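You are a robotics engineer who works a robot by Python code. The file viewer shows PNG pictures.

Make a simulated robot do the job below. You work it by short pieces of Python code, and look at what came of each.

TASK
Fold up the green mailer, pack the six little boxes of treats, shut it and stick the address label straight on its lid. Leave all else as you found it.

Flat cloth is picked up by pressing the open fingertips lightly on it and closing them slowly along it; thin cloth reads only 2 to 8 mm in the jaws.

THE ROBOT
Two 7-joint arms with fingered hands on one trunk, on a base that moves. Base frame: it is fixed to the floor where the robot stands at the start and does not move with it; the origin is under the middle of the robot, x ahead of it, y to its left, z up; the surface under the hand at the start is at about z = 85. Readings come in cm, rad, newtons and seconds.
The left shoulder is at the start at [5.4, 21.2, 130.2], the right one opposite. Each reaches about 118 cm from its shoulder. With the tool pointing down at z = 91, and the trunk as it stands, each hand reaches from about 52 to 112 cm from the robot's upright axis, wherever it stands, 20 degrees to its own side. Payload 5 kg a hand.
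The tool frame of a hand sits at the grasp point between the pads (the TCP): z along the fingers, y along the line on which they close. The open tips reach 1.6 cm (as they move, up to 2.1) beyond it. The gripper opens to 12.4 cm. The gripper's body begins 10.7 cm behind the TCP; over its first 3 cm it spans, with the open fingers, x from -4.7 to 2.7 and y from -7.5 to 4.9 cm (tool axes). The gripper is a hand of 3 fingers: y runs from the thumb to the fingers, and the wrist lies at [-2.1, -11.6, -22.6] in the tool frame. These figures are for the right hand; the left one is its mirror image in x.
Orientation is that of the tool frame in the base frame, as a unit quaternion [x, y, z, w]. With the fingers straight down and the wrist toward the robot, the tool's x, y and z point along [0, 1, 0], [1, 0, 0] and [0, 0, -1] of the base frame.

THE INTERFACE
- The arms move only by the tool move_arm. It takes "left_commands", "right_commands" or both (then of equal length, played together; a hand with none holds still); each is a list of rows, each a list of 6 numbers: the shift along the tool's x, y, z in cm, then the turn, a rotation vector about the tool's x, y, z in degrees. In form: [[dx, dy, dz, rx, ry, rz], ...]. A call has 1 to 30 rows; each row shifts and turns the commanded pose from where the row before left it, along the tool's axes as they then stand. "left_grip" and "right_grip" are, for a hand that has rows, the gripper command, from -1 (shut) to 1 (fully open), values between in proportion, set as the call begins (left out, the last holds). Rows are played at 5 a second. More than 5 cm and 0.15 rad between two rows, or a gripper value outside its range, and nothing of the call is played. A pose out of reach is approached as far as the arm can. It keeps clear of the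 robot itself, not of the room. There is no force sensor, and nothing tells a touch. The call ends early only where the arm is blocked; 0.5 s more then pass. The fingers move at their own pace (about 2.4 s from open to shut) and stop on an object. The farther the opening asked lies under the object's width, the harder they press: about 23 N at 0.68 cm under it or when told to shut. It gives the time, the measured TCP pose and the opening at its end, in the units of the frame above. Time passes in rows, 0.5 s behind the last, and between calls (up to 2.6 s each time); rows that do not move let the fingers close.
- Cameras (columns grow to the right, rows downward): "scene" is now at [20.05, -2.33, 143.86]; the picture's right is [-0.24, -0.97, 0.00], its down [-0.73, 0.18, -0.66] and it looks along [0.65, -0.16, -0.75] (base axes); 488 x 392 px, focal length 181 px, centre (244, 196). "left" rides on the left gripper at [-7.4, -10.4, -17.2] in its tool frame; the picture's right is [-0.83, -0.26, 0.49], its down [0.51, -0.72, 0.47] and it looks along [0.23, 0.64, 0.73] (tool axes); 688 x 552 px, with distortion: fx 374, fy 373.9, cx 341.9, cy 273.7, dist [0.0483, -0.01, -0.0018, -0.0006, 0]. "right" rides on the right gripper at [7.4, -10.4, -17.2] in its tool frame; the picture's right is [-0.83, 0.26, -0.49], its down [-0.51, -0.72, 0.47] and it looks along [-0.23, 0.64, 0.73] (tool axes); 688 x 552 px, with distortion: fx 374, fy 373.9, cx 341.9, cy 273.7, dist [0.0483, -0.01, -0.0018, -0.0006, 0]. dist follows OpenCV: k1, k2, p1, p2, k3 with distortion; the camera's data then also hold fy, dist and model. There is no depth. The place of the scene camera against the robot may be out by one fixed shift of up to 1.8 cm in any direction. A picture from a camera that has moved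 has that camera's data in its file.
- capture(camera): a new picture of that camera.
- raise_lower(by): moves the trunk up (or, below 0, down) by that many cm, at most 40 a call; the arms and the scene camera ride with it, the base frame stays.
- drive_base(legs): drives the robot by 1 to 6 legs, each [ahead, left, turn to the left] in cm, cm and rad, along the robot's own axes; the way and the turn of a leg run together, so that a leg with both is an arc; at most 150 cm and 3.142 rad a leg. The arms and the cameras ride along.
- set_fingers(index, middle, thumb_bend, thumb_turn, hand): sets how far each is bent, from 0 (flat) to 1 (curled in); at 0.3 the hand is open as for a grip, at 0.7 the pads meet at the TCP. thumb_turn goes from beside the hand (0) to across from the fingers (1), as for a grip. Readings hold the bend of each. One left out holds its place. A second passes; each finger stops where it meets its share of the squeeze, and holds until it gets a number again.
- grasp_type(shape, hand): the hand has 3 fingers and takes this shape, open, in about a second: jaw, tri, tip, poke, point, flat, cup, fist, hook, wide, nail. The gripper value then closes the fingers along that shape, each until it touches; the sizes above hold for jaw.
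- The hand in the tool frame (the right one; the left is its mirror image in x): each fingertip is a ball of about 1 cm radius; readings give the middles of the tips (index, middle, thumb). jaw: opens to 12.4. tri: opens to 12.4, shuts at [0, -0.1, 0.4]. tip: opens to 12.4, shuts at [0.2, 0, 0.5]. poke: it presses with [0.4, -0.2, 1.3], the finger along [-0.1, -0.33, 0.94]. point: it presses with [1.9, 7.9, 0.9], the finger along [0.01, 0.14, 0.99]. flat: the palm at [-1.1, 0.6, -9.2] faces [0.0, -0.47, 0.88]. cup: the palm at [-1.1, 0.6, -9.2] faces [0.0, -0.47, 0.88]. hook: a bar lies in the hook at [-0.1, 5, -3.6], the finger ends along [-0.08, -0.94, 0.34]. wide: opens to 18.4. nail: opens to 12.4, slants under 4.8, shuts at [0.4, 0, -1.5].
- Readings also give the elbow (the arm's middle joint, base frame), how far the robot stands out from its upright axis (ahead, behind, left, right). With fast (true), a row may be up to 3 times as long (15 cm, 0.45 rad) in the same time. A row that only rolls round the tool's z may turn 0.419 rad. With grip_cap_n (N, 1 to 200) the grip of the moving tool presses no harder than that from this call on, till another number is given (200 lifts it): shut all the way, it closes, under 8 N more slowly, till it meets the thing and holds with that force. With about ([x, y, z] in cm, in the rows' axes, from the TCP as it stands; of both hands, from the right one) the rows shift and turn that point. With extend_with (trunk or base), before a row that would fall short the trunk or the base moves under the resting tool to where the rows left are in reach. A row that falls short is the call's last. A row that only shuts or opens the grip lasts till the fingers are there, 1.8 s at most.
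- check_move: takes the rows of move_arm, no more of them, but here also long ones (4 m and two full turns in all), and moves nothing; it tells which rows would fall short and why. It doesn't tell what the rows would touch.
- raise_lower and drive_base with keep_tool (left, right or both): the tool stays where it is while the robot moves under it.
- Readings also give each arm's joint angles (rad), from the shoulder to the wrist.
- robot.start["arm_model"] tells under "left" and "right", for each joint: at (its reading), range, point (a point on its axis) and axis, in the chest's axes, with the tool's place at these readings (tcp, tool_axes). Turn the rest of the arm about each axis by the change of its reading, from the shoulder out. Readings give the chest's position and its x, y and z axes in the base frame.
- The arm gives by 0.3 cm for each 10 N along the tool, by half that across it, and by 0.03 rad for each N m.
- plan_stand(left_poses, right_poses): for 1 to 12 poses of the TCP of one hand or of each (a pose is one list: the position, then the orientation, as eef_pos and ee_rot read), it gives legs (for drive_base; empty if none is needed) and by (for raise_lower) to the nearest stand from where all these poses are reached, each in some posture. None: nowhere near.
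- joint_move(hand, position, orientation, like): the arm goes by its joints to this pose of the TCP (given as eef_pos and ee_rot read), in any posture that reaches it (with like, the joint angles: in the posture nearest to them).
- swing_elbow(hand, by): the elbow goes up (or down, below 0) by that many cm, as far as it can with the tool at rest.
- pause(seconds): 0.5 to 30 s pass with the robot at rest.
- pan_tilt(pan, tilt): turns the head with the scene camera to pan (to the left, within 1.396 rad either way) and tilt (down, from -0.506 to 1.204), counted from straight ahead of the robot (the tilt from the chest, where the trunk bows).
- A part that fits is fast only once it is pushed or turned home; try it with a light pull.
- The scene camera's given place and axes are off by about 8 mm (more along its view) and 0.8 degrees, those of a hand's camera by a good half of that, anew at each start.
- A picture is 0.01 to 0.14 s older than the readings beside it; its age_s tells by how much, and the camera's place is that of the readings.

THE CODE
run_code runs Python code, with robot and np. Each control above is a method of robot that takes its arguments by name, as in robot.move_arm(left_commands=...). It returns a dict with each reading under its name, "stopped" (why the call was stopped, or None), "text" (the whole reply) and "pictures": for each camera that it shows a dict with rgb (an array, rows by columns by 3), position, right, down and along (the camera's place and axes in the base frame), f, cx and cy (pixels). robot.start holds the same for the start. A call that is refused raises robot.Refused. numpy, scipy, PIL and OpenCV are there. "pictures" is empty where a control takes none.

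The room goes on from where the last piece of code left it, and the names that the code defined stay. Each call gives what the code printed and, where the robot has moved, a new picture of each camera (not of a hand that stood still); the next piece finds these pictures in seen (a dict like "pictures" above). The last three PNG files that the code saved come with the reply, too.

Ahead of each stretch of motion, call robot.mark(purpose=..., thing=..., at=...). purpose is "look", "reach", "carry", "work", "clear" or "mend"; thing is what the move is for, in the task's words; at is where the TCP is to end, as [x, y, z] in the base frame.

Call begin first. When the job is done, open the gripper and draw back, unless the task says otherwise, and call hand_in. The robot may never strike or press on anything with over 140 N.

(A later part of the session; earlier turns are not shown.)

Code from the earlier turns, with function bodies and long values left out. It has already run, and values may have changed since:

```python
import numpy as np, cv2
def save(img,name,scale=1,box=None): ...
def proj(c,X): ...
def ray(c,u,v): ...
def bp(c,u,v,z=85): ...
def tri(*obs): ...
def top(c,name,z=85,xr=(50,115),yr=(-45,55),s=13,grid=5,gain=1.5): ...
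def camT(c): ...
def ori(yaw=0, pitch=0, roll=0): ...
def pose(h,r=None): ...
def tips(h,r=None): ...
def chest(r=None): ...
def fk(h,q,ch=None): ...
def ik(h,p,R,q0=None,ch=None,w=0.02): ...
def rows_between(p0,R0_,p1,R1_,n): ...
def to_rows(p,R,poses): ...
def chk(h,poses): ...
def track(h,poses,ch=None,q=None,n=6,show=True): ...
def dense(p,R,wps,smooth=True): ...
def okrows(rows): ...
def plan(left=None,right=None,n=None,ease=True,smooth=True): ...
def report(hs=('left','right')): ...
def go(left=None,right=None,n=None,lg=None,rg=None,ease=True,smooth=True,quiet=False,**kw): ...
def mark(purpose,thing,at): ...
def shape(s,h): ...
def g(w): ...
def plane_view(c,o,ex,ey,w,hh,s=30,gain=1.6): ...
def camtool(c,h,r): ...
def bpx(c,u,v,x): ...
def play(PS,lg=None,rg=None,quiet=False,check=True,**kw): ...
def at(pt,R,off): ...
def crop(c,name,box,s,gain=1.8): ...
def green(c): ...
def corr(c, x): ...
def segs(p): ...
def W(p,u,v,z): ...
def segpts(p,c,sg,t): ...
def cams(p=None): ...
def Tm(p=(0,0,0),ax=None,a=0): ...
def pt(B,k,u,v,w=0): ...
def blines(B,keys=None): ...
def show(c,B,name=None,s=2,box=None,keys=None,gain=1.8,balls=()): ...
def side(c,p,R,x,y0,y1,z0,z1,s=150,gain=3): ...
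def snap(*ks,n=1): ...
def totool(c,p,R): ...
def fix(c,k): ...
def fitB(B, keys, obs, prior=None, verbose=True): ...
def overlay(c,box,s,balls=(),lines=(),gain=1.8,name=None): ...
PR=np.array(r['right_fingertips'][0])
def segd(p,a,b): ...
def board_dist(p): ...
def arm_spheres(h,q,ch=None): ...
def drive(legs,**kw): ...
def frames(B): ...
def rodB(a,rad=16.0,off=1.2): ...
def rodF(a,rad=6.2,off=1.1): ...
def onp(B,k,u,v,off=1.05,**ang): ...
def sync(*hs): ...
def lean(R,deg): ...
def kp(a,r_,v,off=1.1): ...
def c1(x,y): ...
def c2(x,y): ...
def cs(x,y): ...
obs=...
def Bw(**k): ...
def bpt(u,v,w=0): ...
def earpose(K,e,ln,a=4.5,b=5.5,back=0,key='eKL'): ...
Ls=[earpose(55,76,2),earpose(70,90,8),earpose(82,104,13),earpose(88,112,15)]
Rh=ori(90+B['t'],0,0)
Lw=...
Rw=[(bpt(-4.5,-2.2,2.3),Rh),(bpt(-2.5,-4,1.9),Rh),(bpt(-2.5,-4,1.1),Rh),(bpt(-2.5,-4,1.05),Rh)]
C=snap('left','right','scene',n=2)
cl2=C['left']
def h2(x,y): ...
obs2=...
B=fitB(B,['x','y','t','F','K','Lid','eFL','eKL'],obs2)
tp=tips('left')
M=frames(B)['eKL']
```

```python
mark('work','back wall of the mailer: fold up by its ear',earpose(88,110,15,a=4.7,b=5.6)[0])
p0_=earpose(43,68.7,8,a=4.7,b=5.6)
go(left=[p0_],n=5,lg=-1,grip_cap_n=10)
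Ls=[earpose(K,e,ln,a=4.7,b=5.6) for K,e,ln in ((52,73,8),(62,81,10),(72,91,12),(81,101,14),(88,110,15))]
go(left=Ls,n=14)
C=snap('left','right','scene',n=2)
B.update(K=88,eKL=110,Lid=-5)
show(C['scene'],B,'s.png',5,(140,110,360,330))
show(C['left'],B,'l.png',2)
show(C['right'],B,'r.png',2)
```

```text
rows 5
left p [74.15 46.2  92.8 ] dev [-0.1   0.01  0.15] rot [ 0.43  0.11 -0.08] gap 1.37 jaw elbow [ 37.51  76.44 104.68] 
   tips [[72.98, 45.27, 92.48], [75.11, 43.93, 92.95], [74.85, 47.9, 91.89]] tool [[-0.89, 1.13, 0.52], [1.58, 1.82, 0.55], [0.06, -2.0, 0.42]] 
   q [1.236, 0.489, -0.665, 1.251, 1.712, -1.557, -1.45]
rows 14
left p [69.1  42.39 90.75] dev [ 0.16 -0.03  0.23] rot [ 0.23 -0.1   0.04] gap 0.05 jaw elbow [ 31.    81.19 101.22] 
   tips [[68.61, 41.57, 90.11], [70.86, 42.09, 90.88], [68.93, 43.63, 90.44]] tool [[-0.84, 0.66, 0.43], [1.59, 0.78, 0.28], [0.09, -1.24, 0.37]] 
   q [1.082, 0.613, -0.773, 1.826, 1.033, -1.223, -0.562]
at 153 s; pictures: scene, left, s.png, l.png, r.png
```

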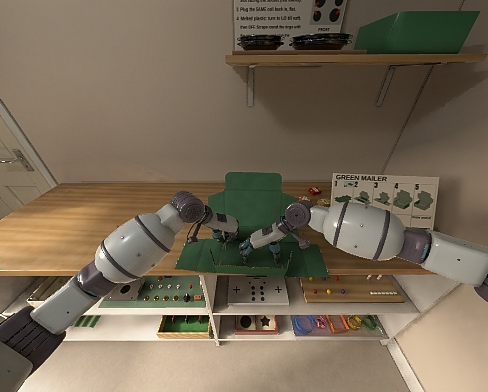

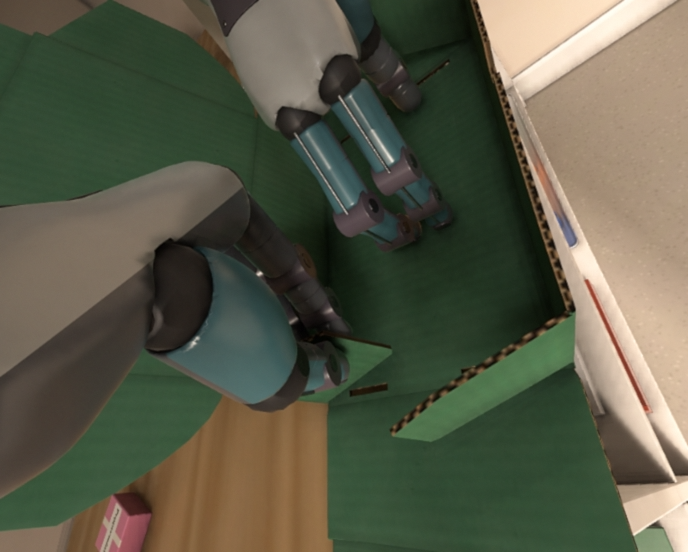

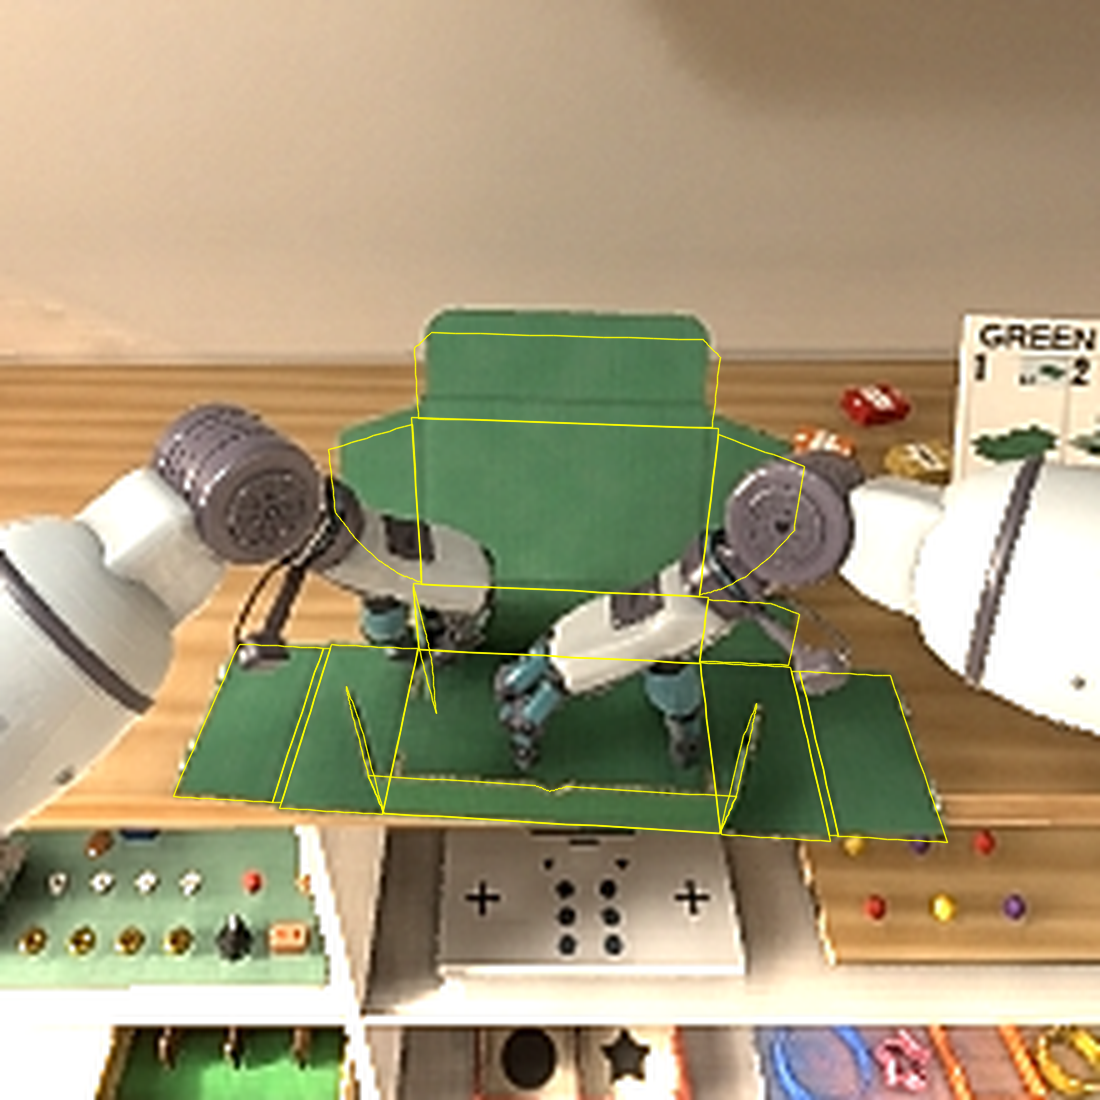

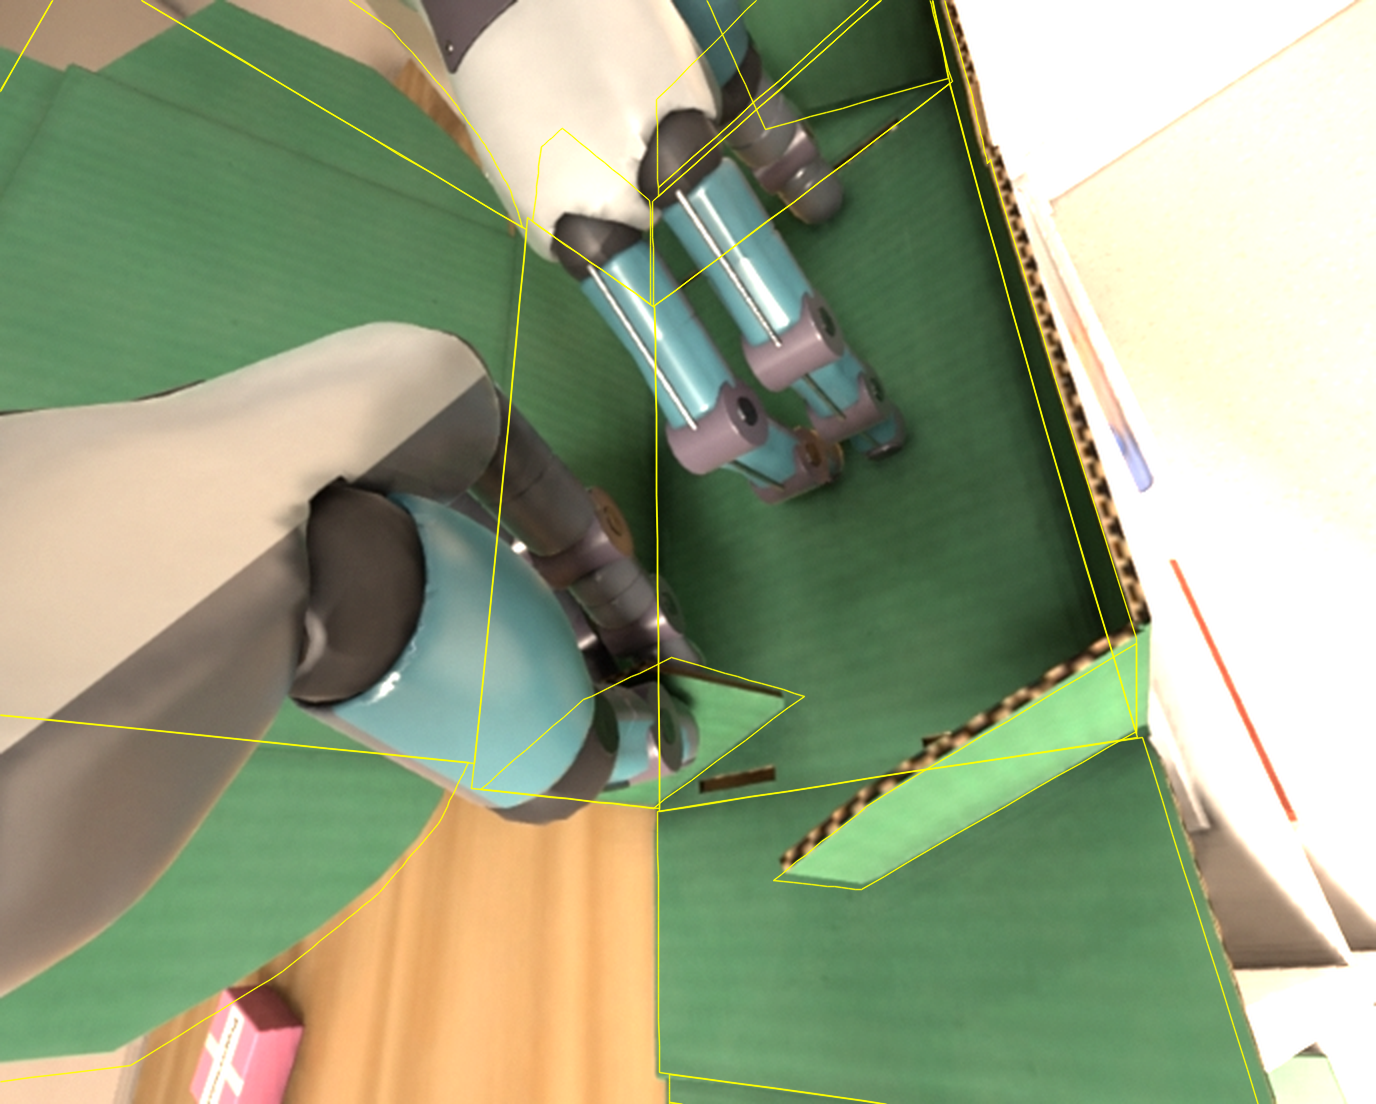

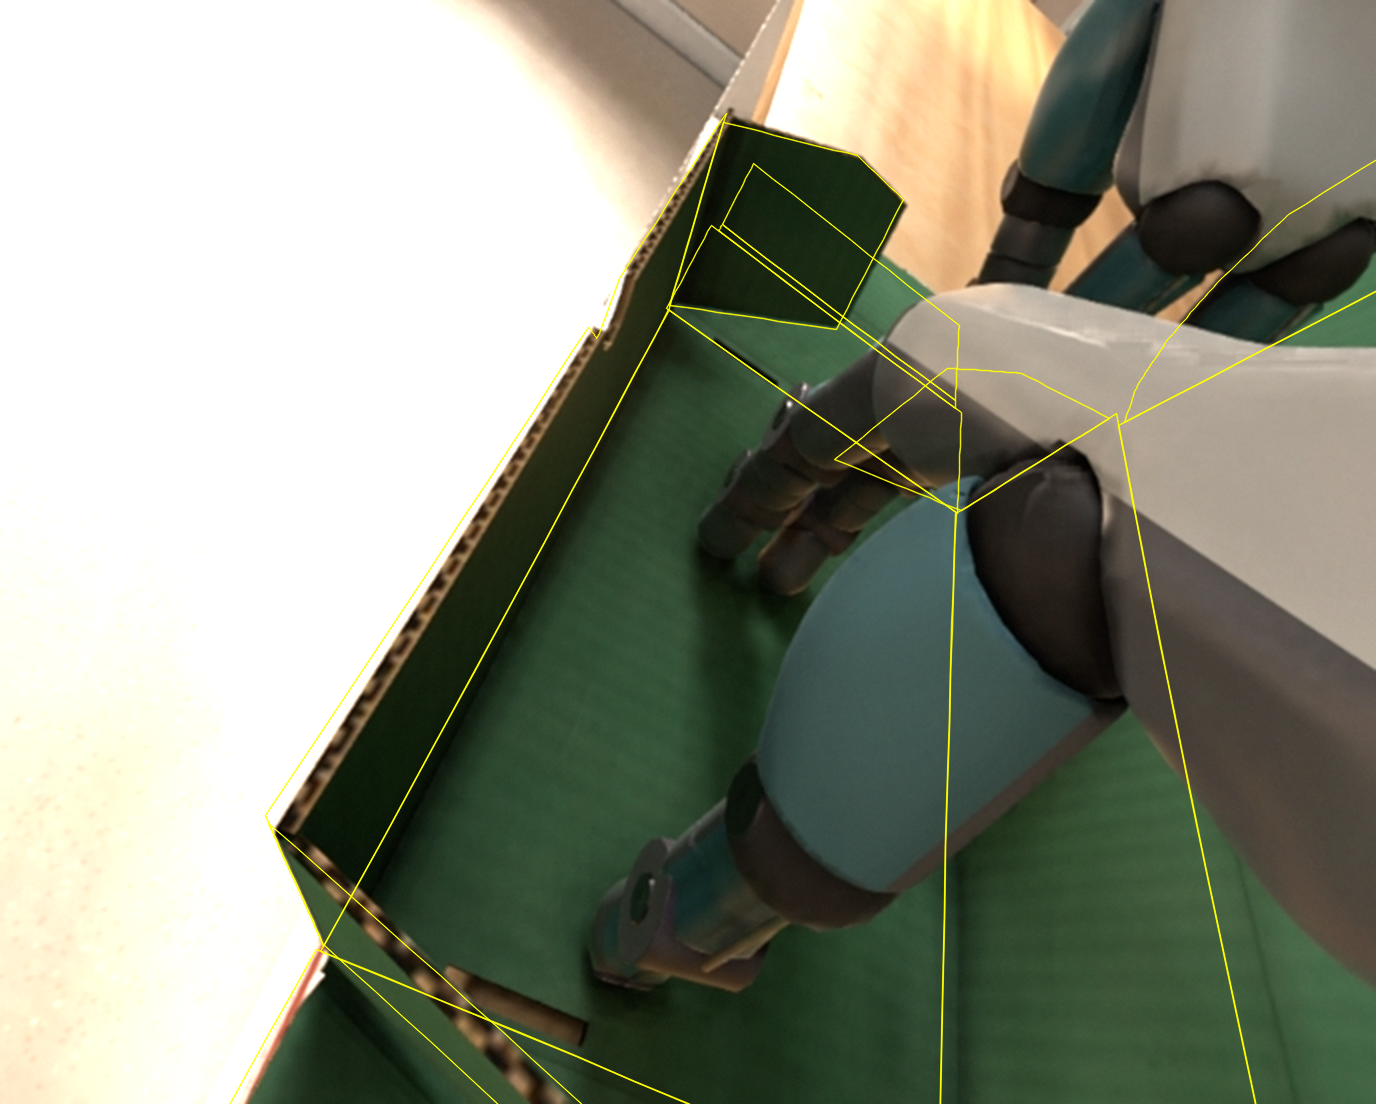

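```python
cl3=C['left']
B=fitB(B,['K','Lid','eKL'],[(cl3,'K',7.85,-12.5,*h2(517,232)),(cl3,'Lid',15.85,-11.75,*h2(73,65)),(cl3,'eKL',0.6,7.75,*h2(785,695))])
pH,RH=earpose(92,110,16,a=4.7,b=5.6)
pH=pH+np.array([0,-0.15,-0.35])
mark('work','back wall of the mailer: hold upright',pH)
go(left=[(pH,RH)],n=4,grip_cap_n=20)
Rp=ori(64,6,0)
w=[(bpt(-2.3,-4.3,7.0),Rh),(bpt(-1.5,-12,12.3),ori(80,2,0)),at(bpt(4.5,-22.5,10.5),Rp,PR)]
print(track('right',w))
mark('reach','back-right ear of the mailer',w[-1][0])
go(right=w,n=14)
shape('point','right')
report()
C=snap('left','right','scene',n=2)
show(C['left'],Bw(K=91),'l.png',2)
show(C['right'],Bw(K=91),'r.png',2)
```

```text
{'K': 81.76, 'Lid': -9.9, 'eKL': 108.61} res [ 0.3 -1.   1.1 -0.2 -1.2  0.4]
rows 4
left p [68.68 42.37 90.3 ] dev [0.09 0.07 0.5 ] rot [0.26 0.09 0.22] gap 0.0 jaw elbow [ 30.12  81.64 100.59] 
   tips [[68.21, 41.54, 89.66], [70.29, 42.12, 90.4], [68.48, 43.53, 90.02]] tool [[-0.84, 0.66, 0.43], [1.44, 0.69, 0.31], [0.05, -1.17, 0.3]] 
   q [1.056, 0.62, -0.768, 1.845, 1.018, -1.189, -0.564]
right [62.76 27.96 92.2 ] err 0.00 q [ 1.56  0.8  -1.4   1.79  1.67 -0.99 -0.65] elbow [ 36.88 -18.46 117.59] wrist [ 64.23  16.28 114.75]
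right [63.05 20.22 97.5 ] err 0.00 q [ 1.58  0.97 -1.34  1.85  1.75 -0.99 -0.64] elbow [ 31.95 -23.91 120.52] wrist [ 63.     7.68 119.63]
right [66.65  1.47 94.89] err 0.00 q [ 1.47  1.2  -1.27  1.71  1.92 -0.88 -0.84] elbow [ 22.41 -29.93 121.87] wrist [ 62.49 -11.93 116.1 ]
[ 1.47  1.2  -1.27  1.71  1.92 -0.88 -0.84]
rows 14
right p [66.7   1.52 94.89] dev [0.05 0.05 0.  ] rot [-0.07 -0.05 -0.13] gap 9.99 jaw elbow [ 22.77 -29.84 121.95] 
   tips [[68.55, 7.34, 95.11], [70.83, 6.14, 95.05], [64.02, -3.86, 93.89]] tool [[0.91, 6.03, 0.41], [-1.67, 5.95, 0.46], [0.04, -6.08, 0.37]] 
   q [1.473, 1.199, -1.279, 1.71, 1.922, -0.873, -0.833]
left p [68.89 42.23 90.14] dev [ 0.29 -0.07  0.34] rot [ 0.19 -0.05  0.2 ] gap 0.0 jaw elbow [ 30.29  81.44 100.88] 
   tips [[67.87, 41.58, 89.41], [70.6, 41.87, 90.19], [68.47, 43.39, 89.69]] tool [[-1.32, 0.33, 0.38], [1.49, 0.82, 0.39], [-0.19, -1.24, 0.4]] 
   q [1.054, 0.62, -0.766, 1.841, 1.018, -1.183, -0.569]
right p [66.7   1.5  94.88] dev [ 0.05  0.03 -0.01] rot [-0.07 -0.05 -0.13] gap 0.0 point elbow [ 22.77 -29.84 121.95] 
   tips [[68.41, 9.39, 95.74], [67.27, -0.56, 101.4], [66.19, 5.88, 98.61]] tool [[1.94, 7.88, -0.04], [-1.43, -0.91, -6.65], [2.38, 4.08, -3.33]] 
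   q [1.473, 1.201, -1.281, 1.71, 1.922, -0.871, -0.833]
at 160 s; pictures: scene, right, left, l.png, r.png
```

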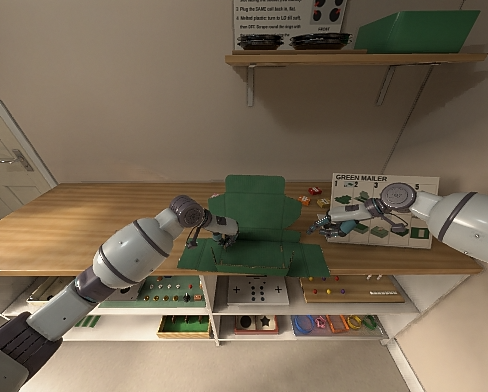

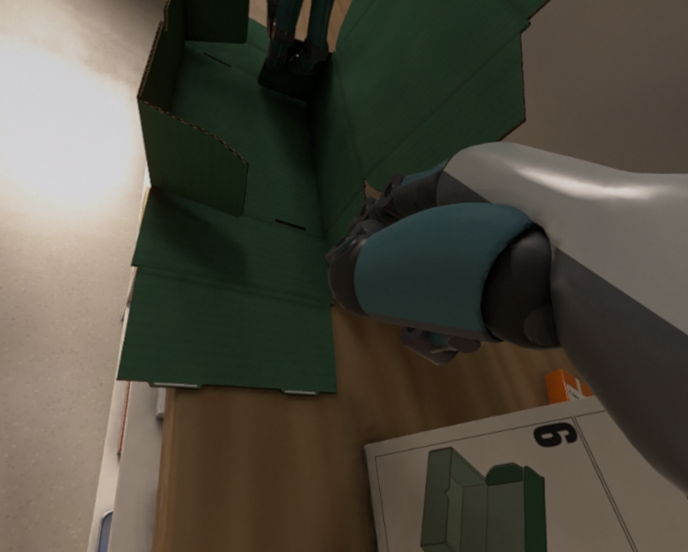

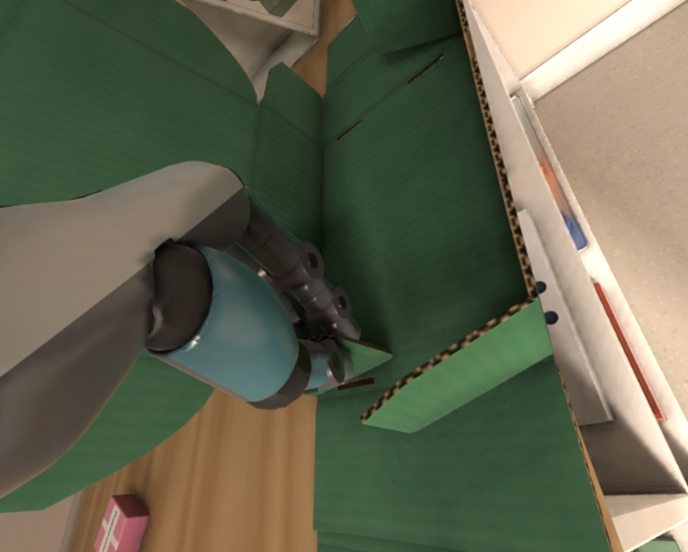

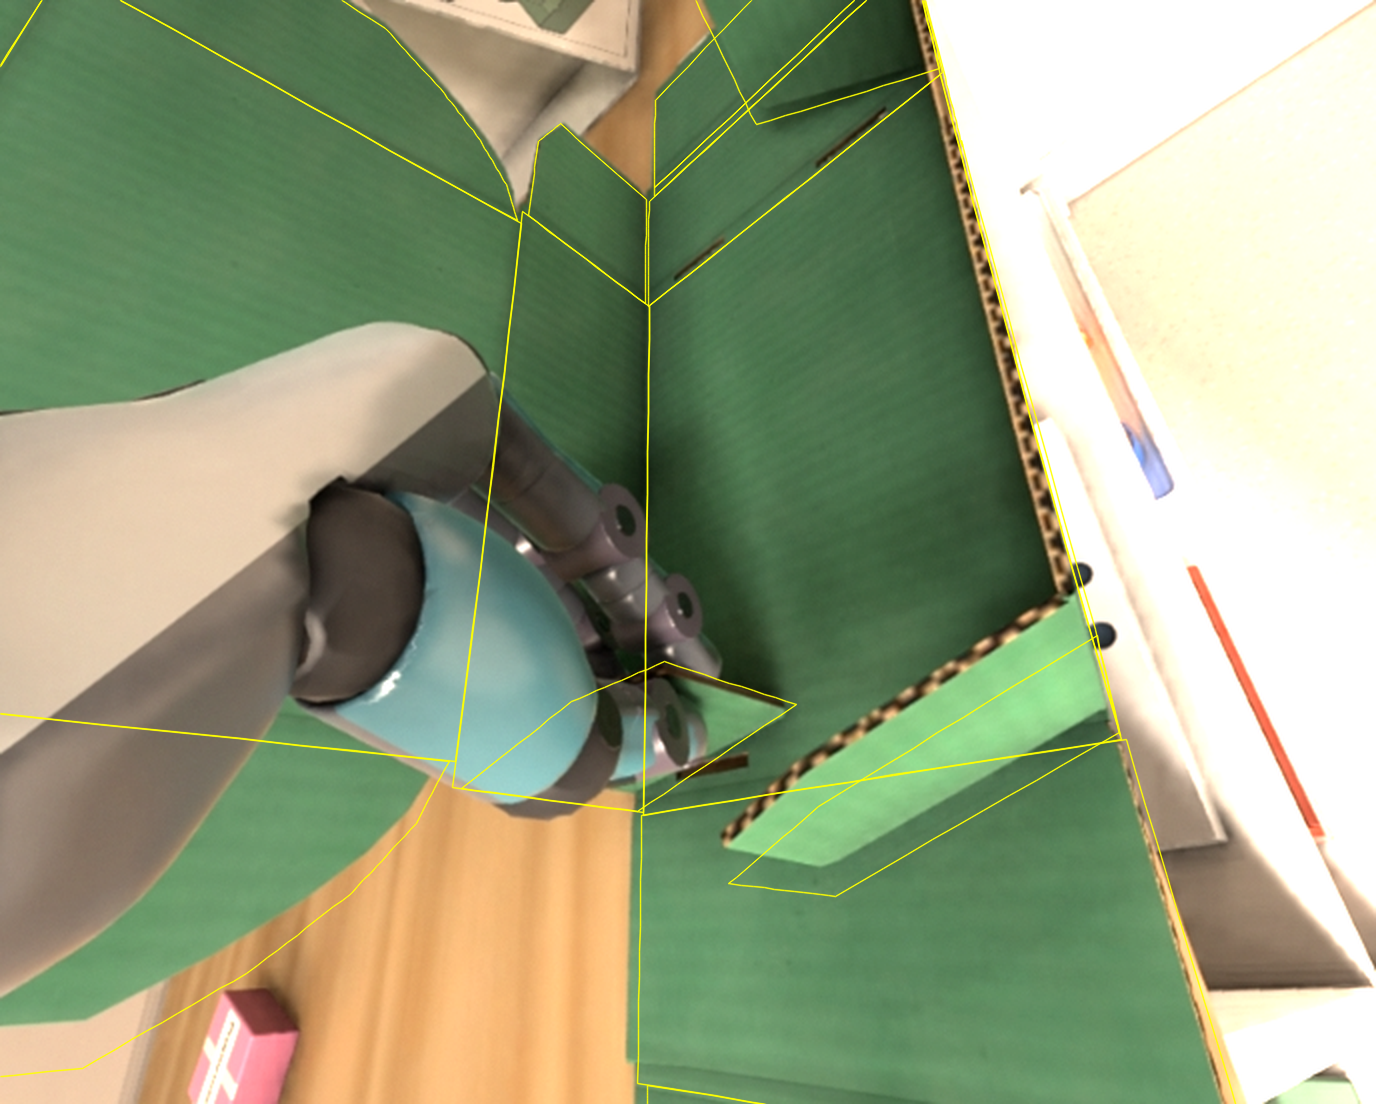

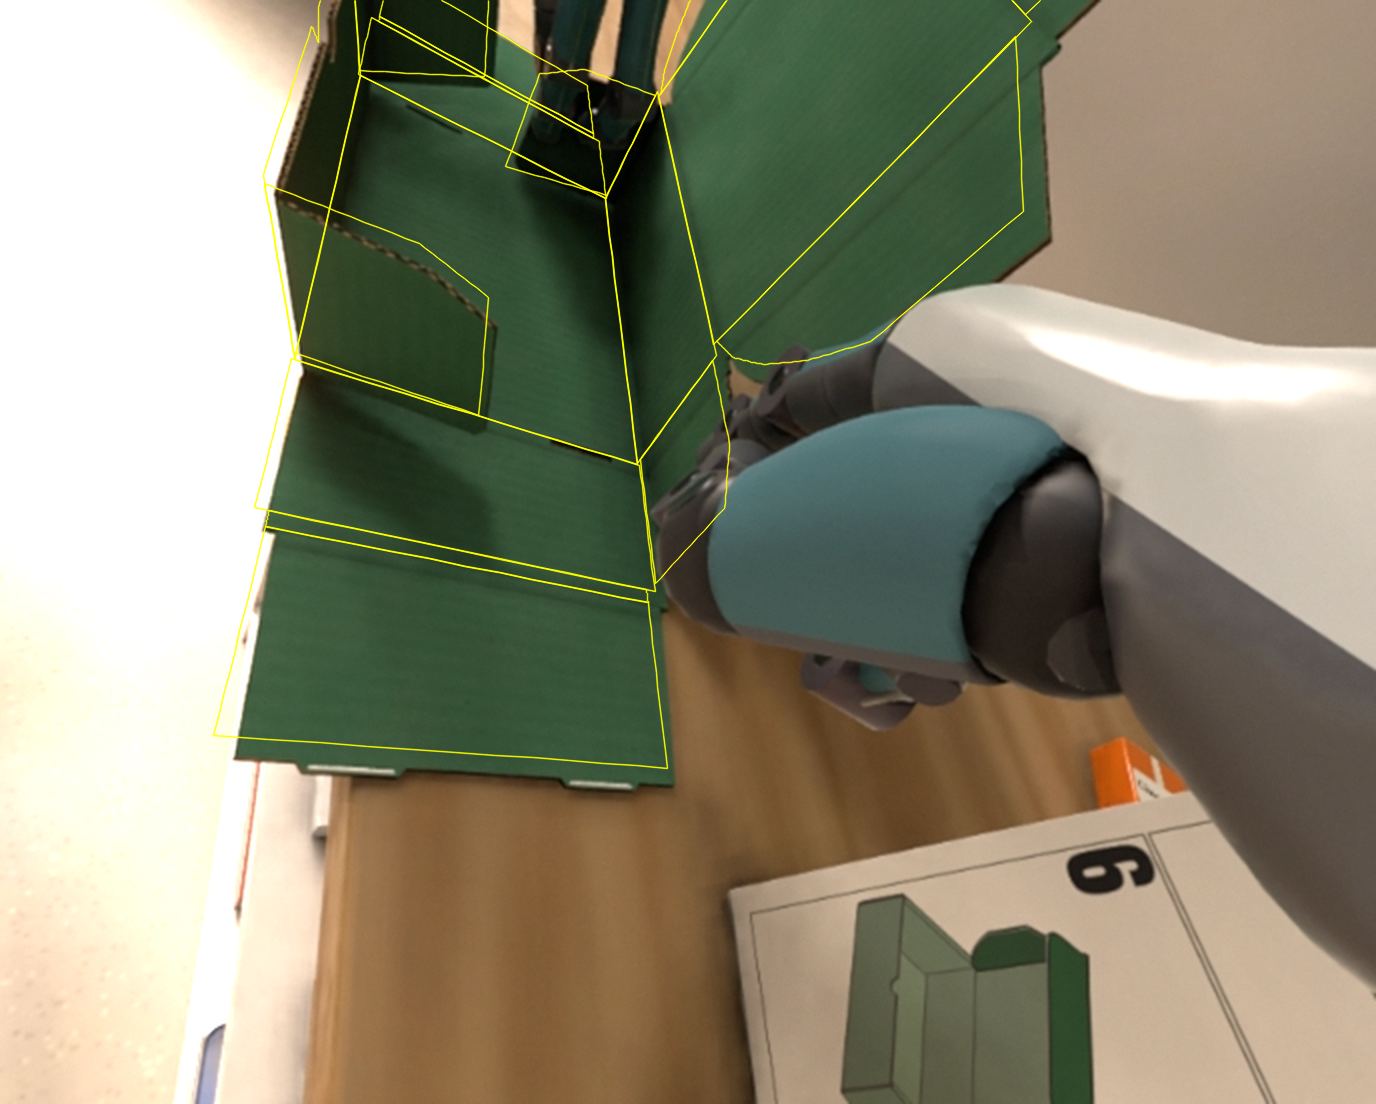

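```python
cl4=C['left'];cr4=C['right']
B.update(K=89)
B=fitB(B,['x','y','t','F','K','Lid','eFL','eFR'],[(cr4,'s2R',-7.65,-7.75,*h2(236,757)),(cr4,'s2R',7.65,-7.75,*h2(674,785)),(cr4,'SR',-8.2,-7.9,*h2(265,527)),(cr4,'SR',8.2,-7.9,*h2(668,608)),
(cr4,'F',-7.84,-12.5,*h2(276,192)),(cr4,'eFR',-6.3,-7.75,*h2(496,328)),(cr4,'Lid',15.85,-11.75,*h2(1060,45)),(cr4,'fR',12.8,-6.84,*h2(1051,240)),
(cl4,'SL',8.2,7.9,*h2(628,1060)),(cl4,'F',-7.84,12.5,*h2(1068,594)),(cl4,'eFL',-6.3,7.75,*h2(724,838)),(cl4,'eKR',6.3,-7.75,*h2(561,124)),(cl4,'K',7.85,-12.5,*h2(520,210))])
def tob(p): return (np.linalg.inv(frames(B)['base'])@np.r_[p,1])[:3]
THp=np.array([2.38,4.08,-3.33]); MK=np.array([-1.5,3.5,-2.6])
def earpath(lst,a=5.2,b=6.2):
    out=[]
    for e,yw,pi,ro in lst:
        out.append(at(onp(B,'eKR',a,-b,1.1,eKR=e),ori(yw,pi,ro),PR))
    return out
Ew=earpath([(-5,64,6,0),(25,64,5,0),(55,62,3,0),(85,56,3,0),(115,46,6,0),(145,36,12,0),(165,30,18,0),(176,28,20,0)])
for p,R in Ew:
    print(np.round(tob(p+R@PR),1),'thumb',np.round(tob(p+R@THp),1),'mk',np.round(tob(p+R@MK),1),'knuckle',np.round(tob(p+R@np.array([-1.5,5.2,-9])),1))
print(track('right',Ew))
```

```text
{'x': 65.62, 'y': 31.44, 't': -3.38, 'F': 74.96, 'K': 90.53, 'Lid': -11.93, 'eFL': 66.96, 'eFR': 66.24} res [-0.9  1.6  2.2 -1.   0.7 -0.2 -1.4 -2.2 -0.6  0.4 -1.6 -1.1 -2.   3.  -0.7 -0.7  3.2  0.4 -0.8 -1.4 -4.   0.8 -3.  -0.1 -1.1 -0.4]
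[  9.7 -18.6   5.2] thumb [  7.7 -22.2   8.1] mk [ 11.1 -24.2   7.4] knuckle [ 11.5 -23.2  13.9]
[  6.4 -18.6   5.2] thumb [  4.5 -22.2   8.2] mk [  7.8 -24.1   7.4] knuckle [  8.3 -23.1  13.9]
[  3.6 -17.    5.2] thumb [  1.6 -20.4   8.3] mk [  4.9 -22.5   7.5] knuckle [  5.4 -21.2  14. ]
[  2.  -14.1   5.1] thumb [ -0.4 -17.3   8.3] mk [  2.6 -19.8   7.5] knuckle [  3.3 -18.6  14. ]
[  2.  -10.9   5.1] thumb [ -1.  -13.7   8.1] mk [  1.6 -16.6   7.3] knuckle [  2.2 -15.8  13.8]
[ 3.6 -8.1  5.2] thumb [ -0.1 -10.5   7.6] mk [  2.1 -13.8   6.8] knuckle [  2.3 -13.6  13.4]
[ 5.4 -6.8  5.2] thumb [ 1.3 -9.   7.2] mk [  3.1 -12.4   6.3] knuckle [  2.8 -12.6  12.9]
[ 6.5 -6.4  5.2] thumb [ 2.3 -8.5  7. ] mk [  4.1 -11.9   6.1] knuckle [  3.5 -12.2  12.7]
right [72.52  4.44 89.6 ] err 0.00 q [ 1.46  1.04 -1.3   1.53  1.9  -0.85 -0.88] elbow [ 28.27 -26.23 118.47] wrist [ 68.35  -8.96 110.82]
right [69.26  4.62 89.71] err 0.00 q [ 1.45  1.1  -1.32  1.63  1.86 -0.83 -0.82] elbow [ 26.2  -27.71 119.32] wrist [ 65.26  -8.44 111.16]
right [66.25  6.46 89.96] err 0.00 q [ 1.47  1.13 -1.36  1.75  1.74 -0.79 -0.65] elbow [ 25.06 -28.56 120.2 ] wrist [ 62.15  -5.79 111.87]
right [63.98  9.62 89.94] err 0.00 q [ 1.47  1.15 -1.39  1.88  1.54 -0.72 -0.35] elbow [ 24.42 -28.95 120.46] wrist [ 58.62  -2.14 111.85]
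right [62.91 13.49 89.53] err 0.00 q [ 1.42  1.14 -1.38  1.99  1.19 -0.65  0.1 ] elbow [ 24.17 -28.8  119.32] wrist [ 54.81   2.03 110.75]
right [63.66 17.1  88.73] err 0.00 q [ 1.28  1.09 -1.29  2.05  0.76 -0.65  0.55] elbow [ 24.09 -27.71 115.66] wrist [ 51.96   5.96 108.38]
right [65.09 18.92 87.96] err 0.00 q [ 1.14  1.04 -1.18  2.06  0.46 -0.66  0.79] elbow [ 23.52 -26.47 111.89] wrist [ 50.59   8.08 105.82]
right [66.14 19.49 87.71] err 0.00 q [ 1.1   1.02 -1.15  2.05  0.38 -0.67  0.85] elbow [ 23.6  -25.71 110.43] wrist [ 50.73   8.88 104.93]
[ 1.1   1.02 -1.15  2.05  0.38 -0.67  0.85]
at 160 s; pictures: none, as the robot has not moved
```

```python
Ew=earpath([(-7,66,7,0),(25,66,3,0),(55,68,-2,0),(85,68,-5,0),(115,60,-3,0),(145,45,5,0),(165,34,14,0),(180,30,18,0)],a=5.4)
pre=[at(bpt(8.6,-22.6,8.3),ori(65,7,0),PR),at(bpt(10.3,-21.0,6.0),ori(66,8,0),PR)]
print(track('right',pre+Ew))
mark('work','back-right ear of the mailer: fold in',Ew[-1][0])
go(right=pre+Ew[:4],n=19)
C=snap('left','right','scene',n=2)
B.update(eKR=82)
show(C['left'],B,'l.png',2)
show(C['right'],B,'r.png',2)
report(['left'])
```

```text
right [71.34  0.48 92.55] err 0.00 q [ 1.46  1.11 -1.27  1.54  1.98 -0.91 -0.96] elbow [ 25.95 -28.01 119.92] wrist [ 67.26 -13.32 113.52]
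right [73.27  1.97 90.12] err 0.00 q [ 1.44  1.04 -1.26  1.46  2.   -0.9  -1.02] elbow [ 27.95 -26.37 118.26] wrist [ 69.29 -12.24 110.84]
right [73.01  4.45 89.67] err 0.00 q [ 1.45  1.03 -1.29  1.5   1.95 -0.88 -0.95] elbow [ 28.71 -25.85 118.15] wrist [ 69.17  -9.42 110.64]
right [69.52  4.55 90.18] err 0.00 q [ 1.48  1.08 -1.33  1.61  1.85 -0.88 -0.83] elbow [ 27.12 -27.26 119.6 ] wrist [ 66.29  -7.96 112.1 ]
right [67.08  6.29 90.84] err 0.00 q [ 1.53  1.08 -1.37  1.7   1.75 -0.94 -0.71] elbow [ 27.57 -27.21 120.52] wrist [ 65.02  -4.5  113.78]
right [65.62  9.23 91.24] err 0.00 q [ 1.56  1.05 -1.4   1.76  1.65 -0.96 -0.58] elbow [ 28.74 -26.55 120.79] wrist [ 64.02  -0.44 114.71]
right [64.7  12.7  90.96] err 0.00 q [ 1.54  1.05 -1.41  1.85  1.51 -0.87 -0.31] elbow [ 28.62 -26.53 120.42] wrist [ 61.36   2.64 114.09]
right [64.57 16.28 89.88] err 0.00 q [ 1.45  1.07 -1.39  1.97  1.14 -0.71  0.19] elbow [ 27.01 -27.02 118.51] wrist [ 56.54   5.23 111.34]
right [65.36 18.46 88.68] err 0.00 q [ 1.26  1.05 -1.27  2.03  0.67 -0.66  0.63] elbow [ 25.13 -26.67 114.37] wrist [ 52.72   7.36 107.76]
right [66.68 19.32 88.17] err 0.00 q [ 1.18  1.02 -1.2   2.03  0.49 -0.66  0.78] elbow [ 24.75 -25.81 111.89] wrist [ 52.18   8.48 106.04]
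[ 1.18  1.02 -1.2   2.03  0.49 -0.66  0.78]
rows 19
right p [65.66  9.28 91.15] dev [ 0.04  0.05 -0.09] rot [ 0.44 -0.35 -0.31] gap 11.91 point elbow [ 28.46 -26.42 120.6 ] 
   tips [[66.89, 16.95, 90.55], [66.76, 8.53, 98.09], [65.0, 13.84, 94.13]] tool [[1.78, 7.59, 0.01], [-1.32, -0.81, -6.89], [2.33, 3.73, -3.29]] 
   q [1.548, 1.058, -1.391, 1.765, 1.655, -0.955, -0.579]
left p [68.76 42.45 90.08] dev [0.17 0.15 0.28] rot [0.25 0.08 0.33] gap 0.0 jaw elbow [ 30.38  81.63 100.44] 
   tips [[68.14, 41.57, 89.32], [70.31, 42.41, 90.26], [68.18, 43.57, 89.56]] tool [[-1.03, 0.66, 0.5], [1.46, 0.48, 0.23], [-0.37, -1.24, 0.43]] 
   q [1.054, 0.621, -0.766, 1.841, 1.018, -1.187, -0.565]
at 164 s; pictures: scene, right, l.png, r.png
```

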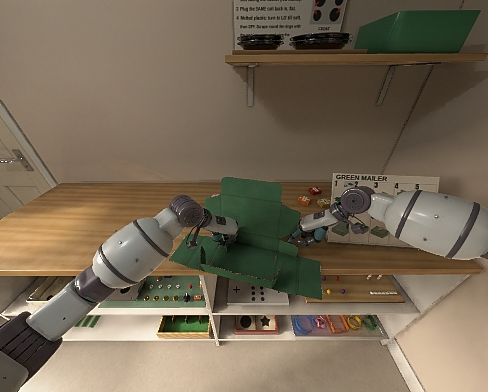

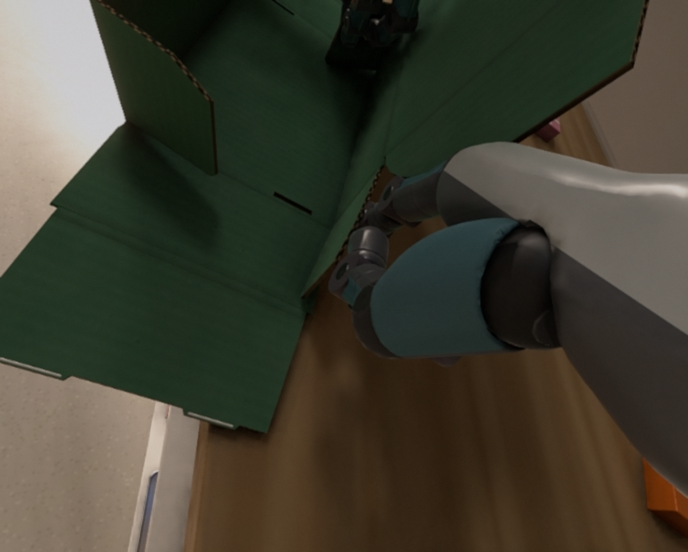

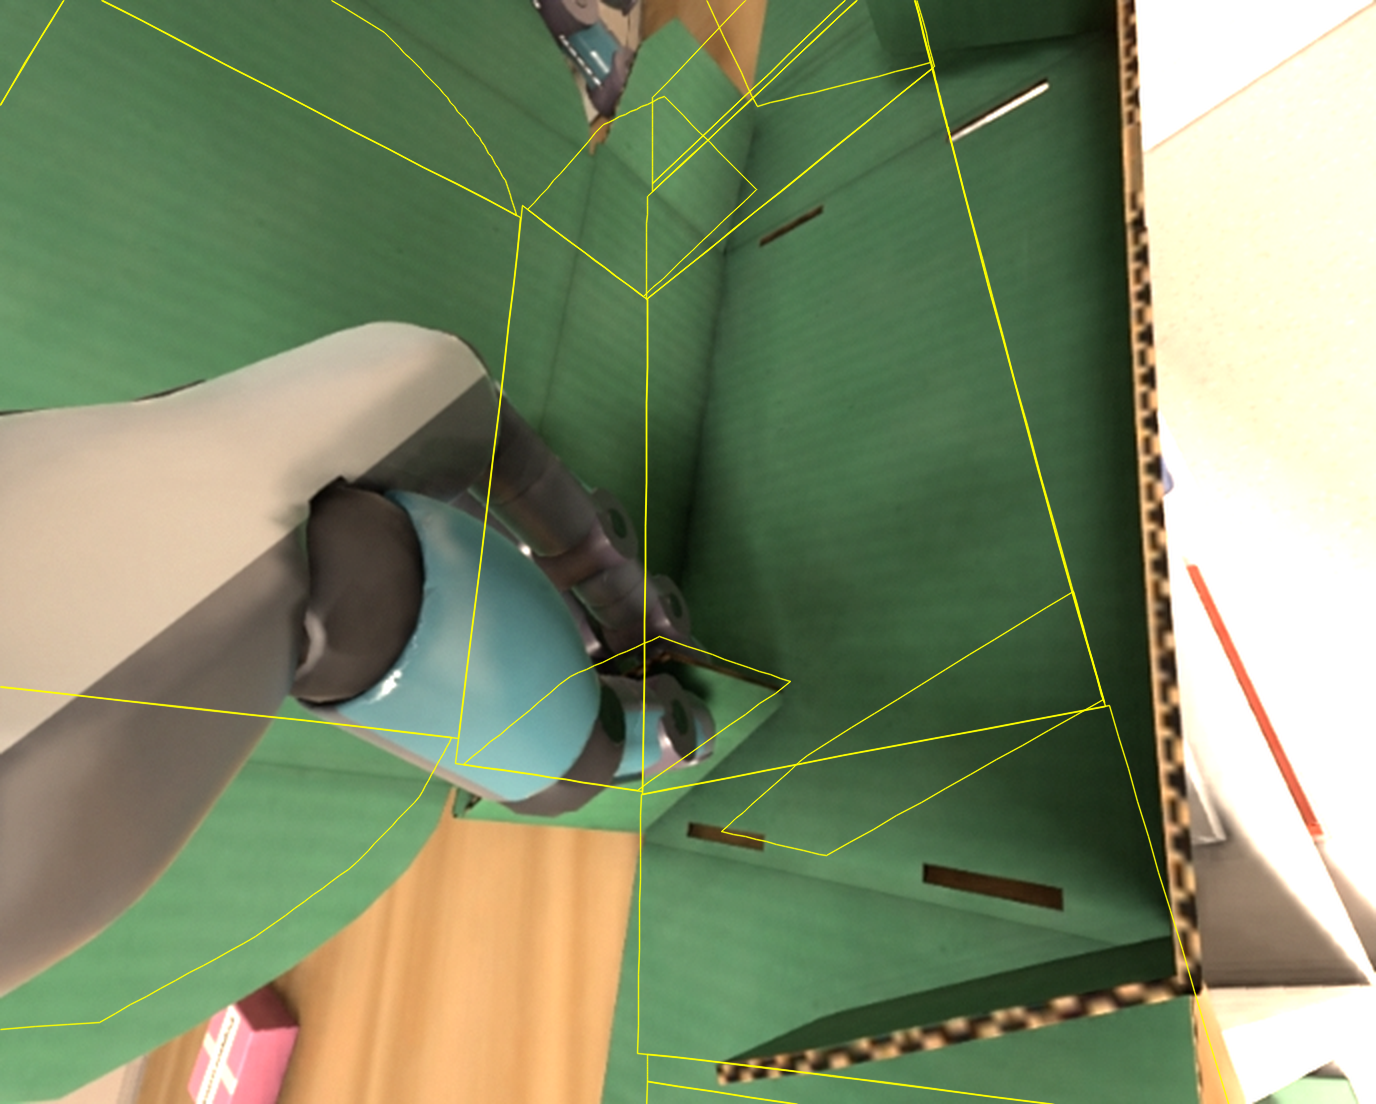

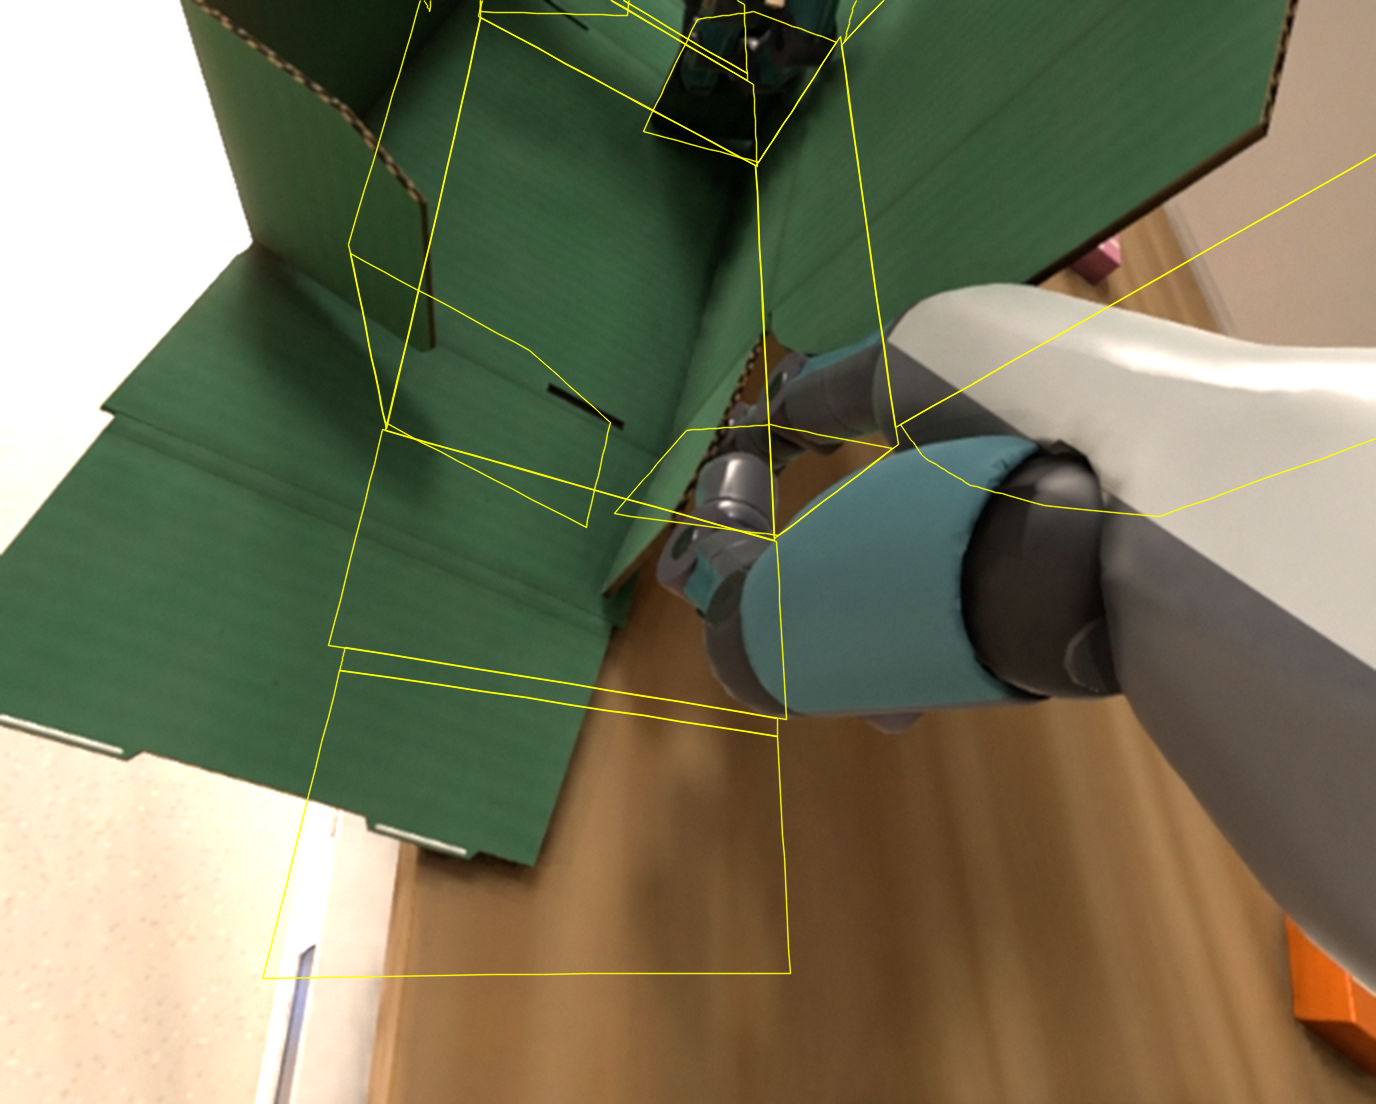

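```python
cl5=C['left'];cr5=C['right']
B.update(x=63,y=33,t=-17,eKR=12,eKL=123)
B=fitB(B,['x','y','t','F','K','Lid','eFR','eKR','eKL'],[(cr5,'s2R',7.65,-7.75,*h2(533,865)),(cr5,'SR',-8.2,-7.9,*h2(102,408)),(cr5,'SR',8.2,-7.9,*h2(627,625)),
(cr5,'eFR',-6.3,-7.75,*h2(424,203)),(cr5,'fR',12.8,-6.84,*h2(1266,132)),(cr5,'base',4.3,-12.1,*h2(586,406)),(cr5,'eKR',0.6,-7.75,*h2(605,595)),
(cl5,'base',4.3,12.1,*h2(726,836)),(cl5,'base',-4.3,12.1,*h2(993,887)),(cl5,'base',4.3,-12.1,*h2(791,226)),(cl5,'base',-4.3,-12.1,*h2(1000,110)),(cl5,'F',-7.84,12.5,*h2(1198,988)),(cl5,'eKR',6.3,-7.75,*h2(680,20)),(cl5,'K',7.85,12.5,*h2(457,815)),(cl5,'eKL',0.6,7.75,*h2(785,693))])
show(C['left'],B,'l.png',2,balls=[])
show(C['right'],B,'r.png',2)
show(C['scene'],B,'s.png',5,(140,110,360,330))
for k in ('left','right'): print([np.round(tob(t_),2).tolist() for t_ in tips(k)])
M=frames(B)['eKL']
for t_ in tips('left'): print(np.round(np.linalg.inv(M)@np.r_[t_,1],2))
```

```text
{'x': 62.96, 'y': 35.21, 't': -15.45, 'F': 74.62, 'K': 90.59, 'Lid': -6.81, 'eFR': 70.96, 'eKR': 9.75, 'eKL': 130.45} res [ -2.2   2.4   3.8   3.6  -5.7   1.5   0.2   0.3 -26.4   2.8  -2.5   3.2  -7.9   1.7   2.4   1.7   0.3   0.2   2.2   6.9  -1.3   9.5   0.1   0.3
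  -1.2   1.1  -0.6   1.9  -0.3   0.2]
[[3.3, 7.51, 4.12], [5.17, 8.89, 5.06], [2.81, 9.45, 4.36]]
[[8.65, -16.55, 5.35], [10.77, -24.7, 12.89], [7.66, -20.05, 8.93]]
[4.17 6.86 0.71 1.  ]
[5.09 4.53 0.87 1.  ]
[ 4.41  5.97 -1.08  1.  ]
at 164 s; pictures: l.png, r.png, s.png
```

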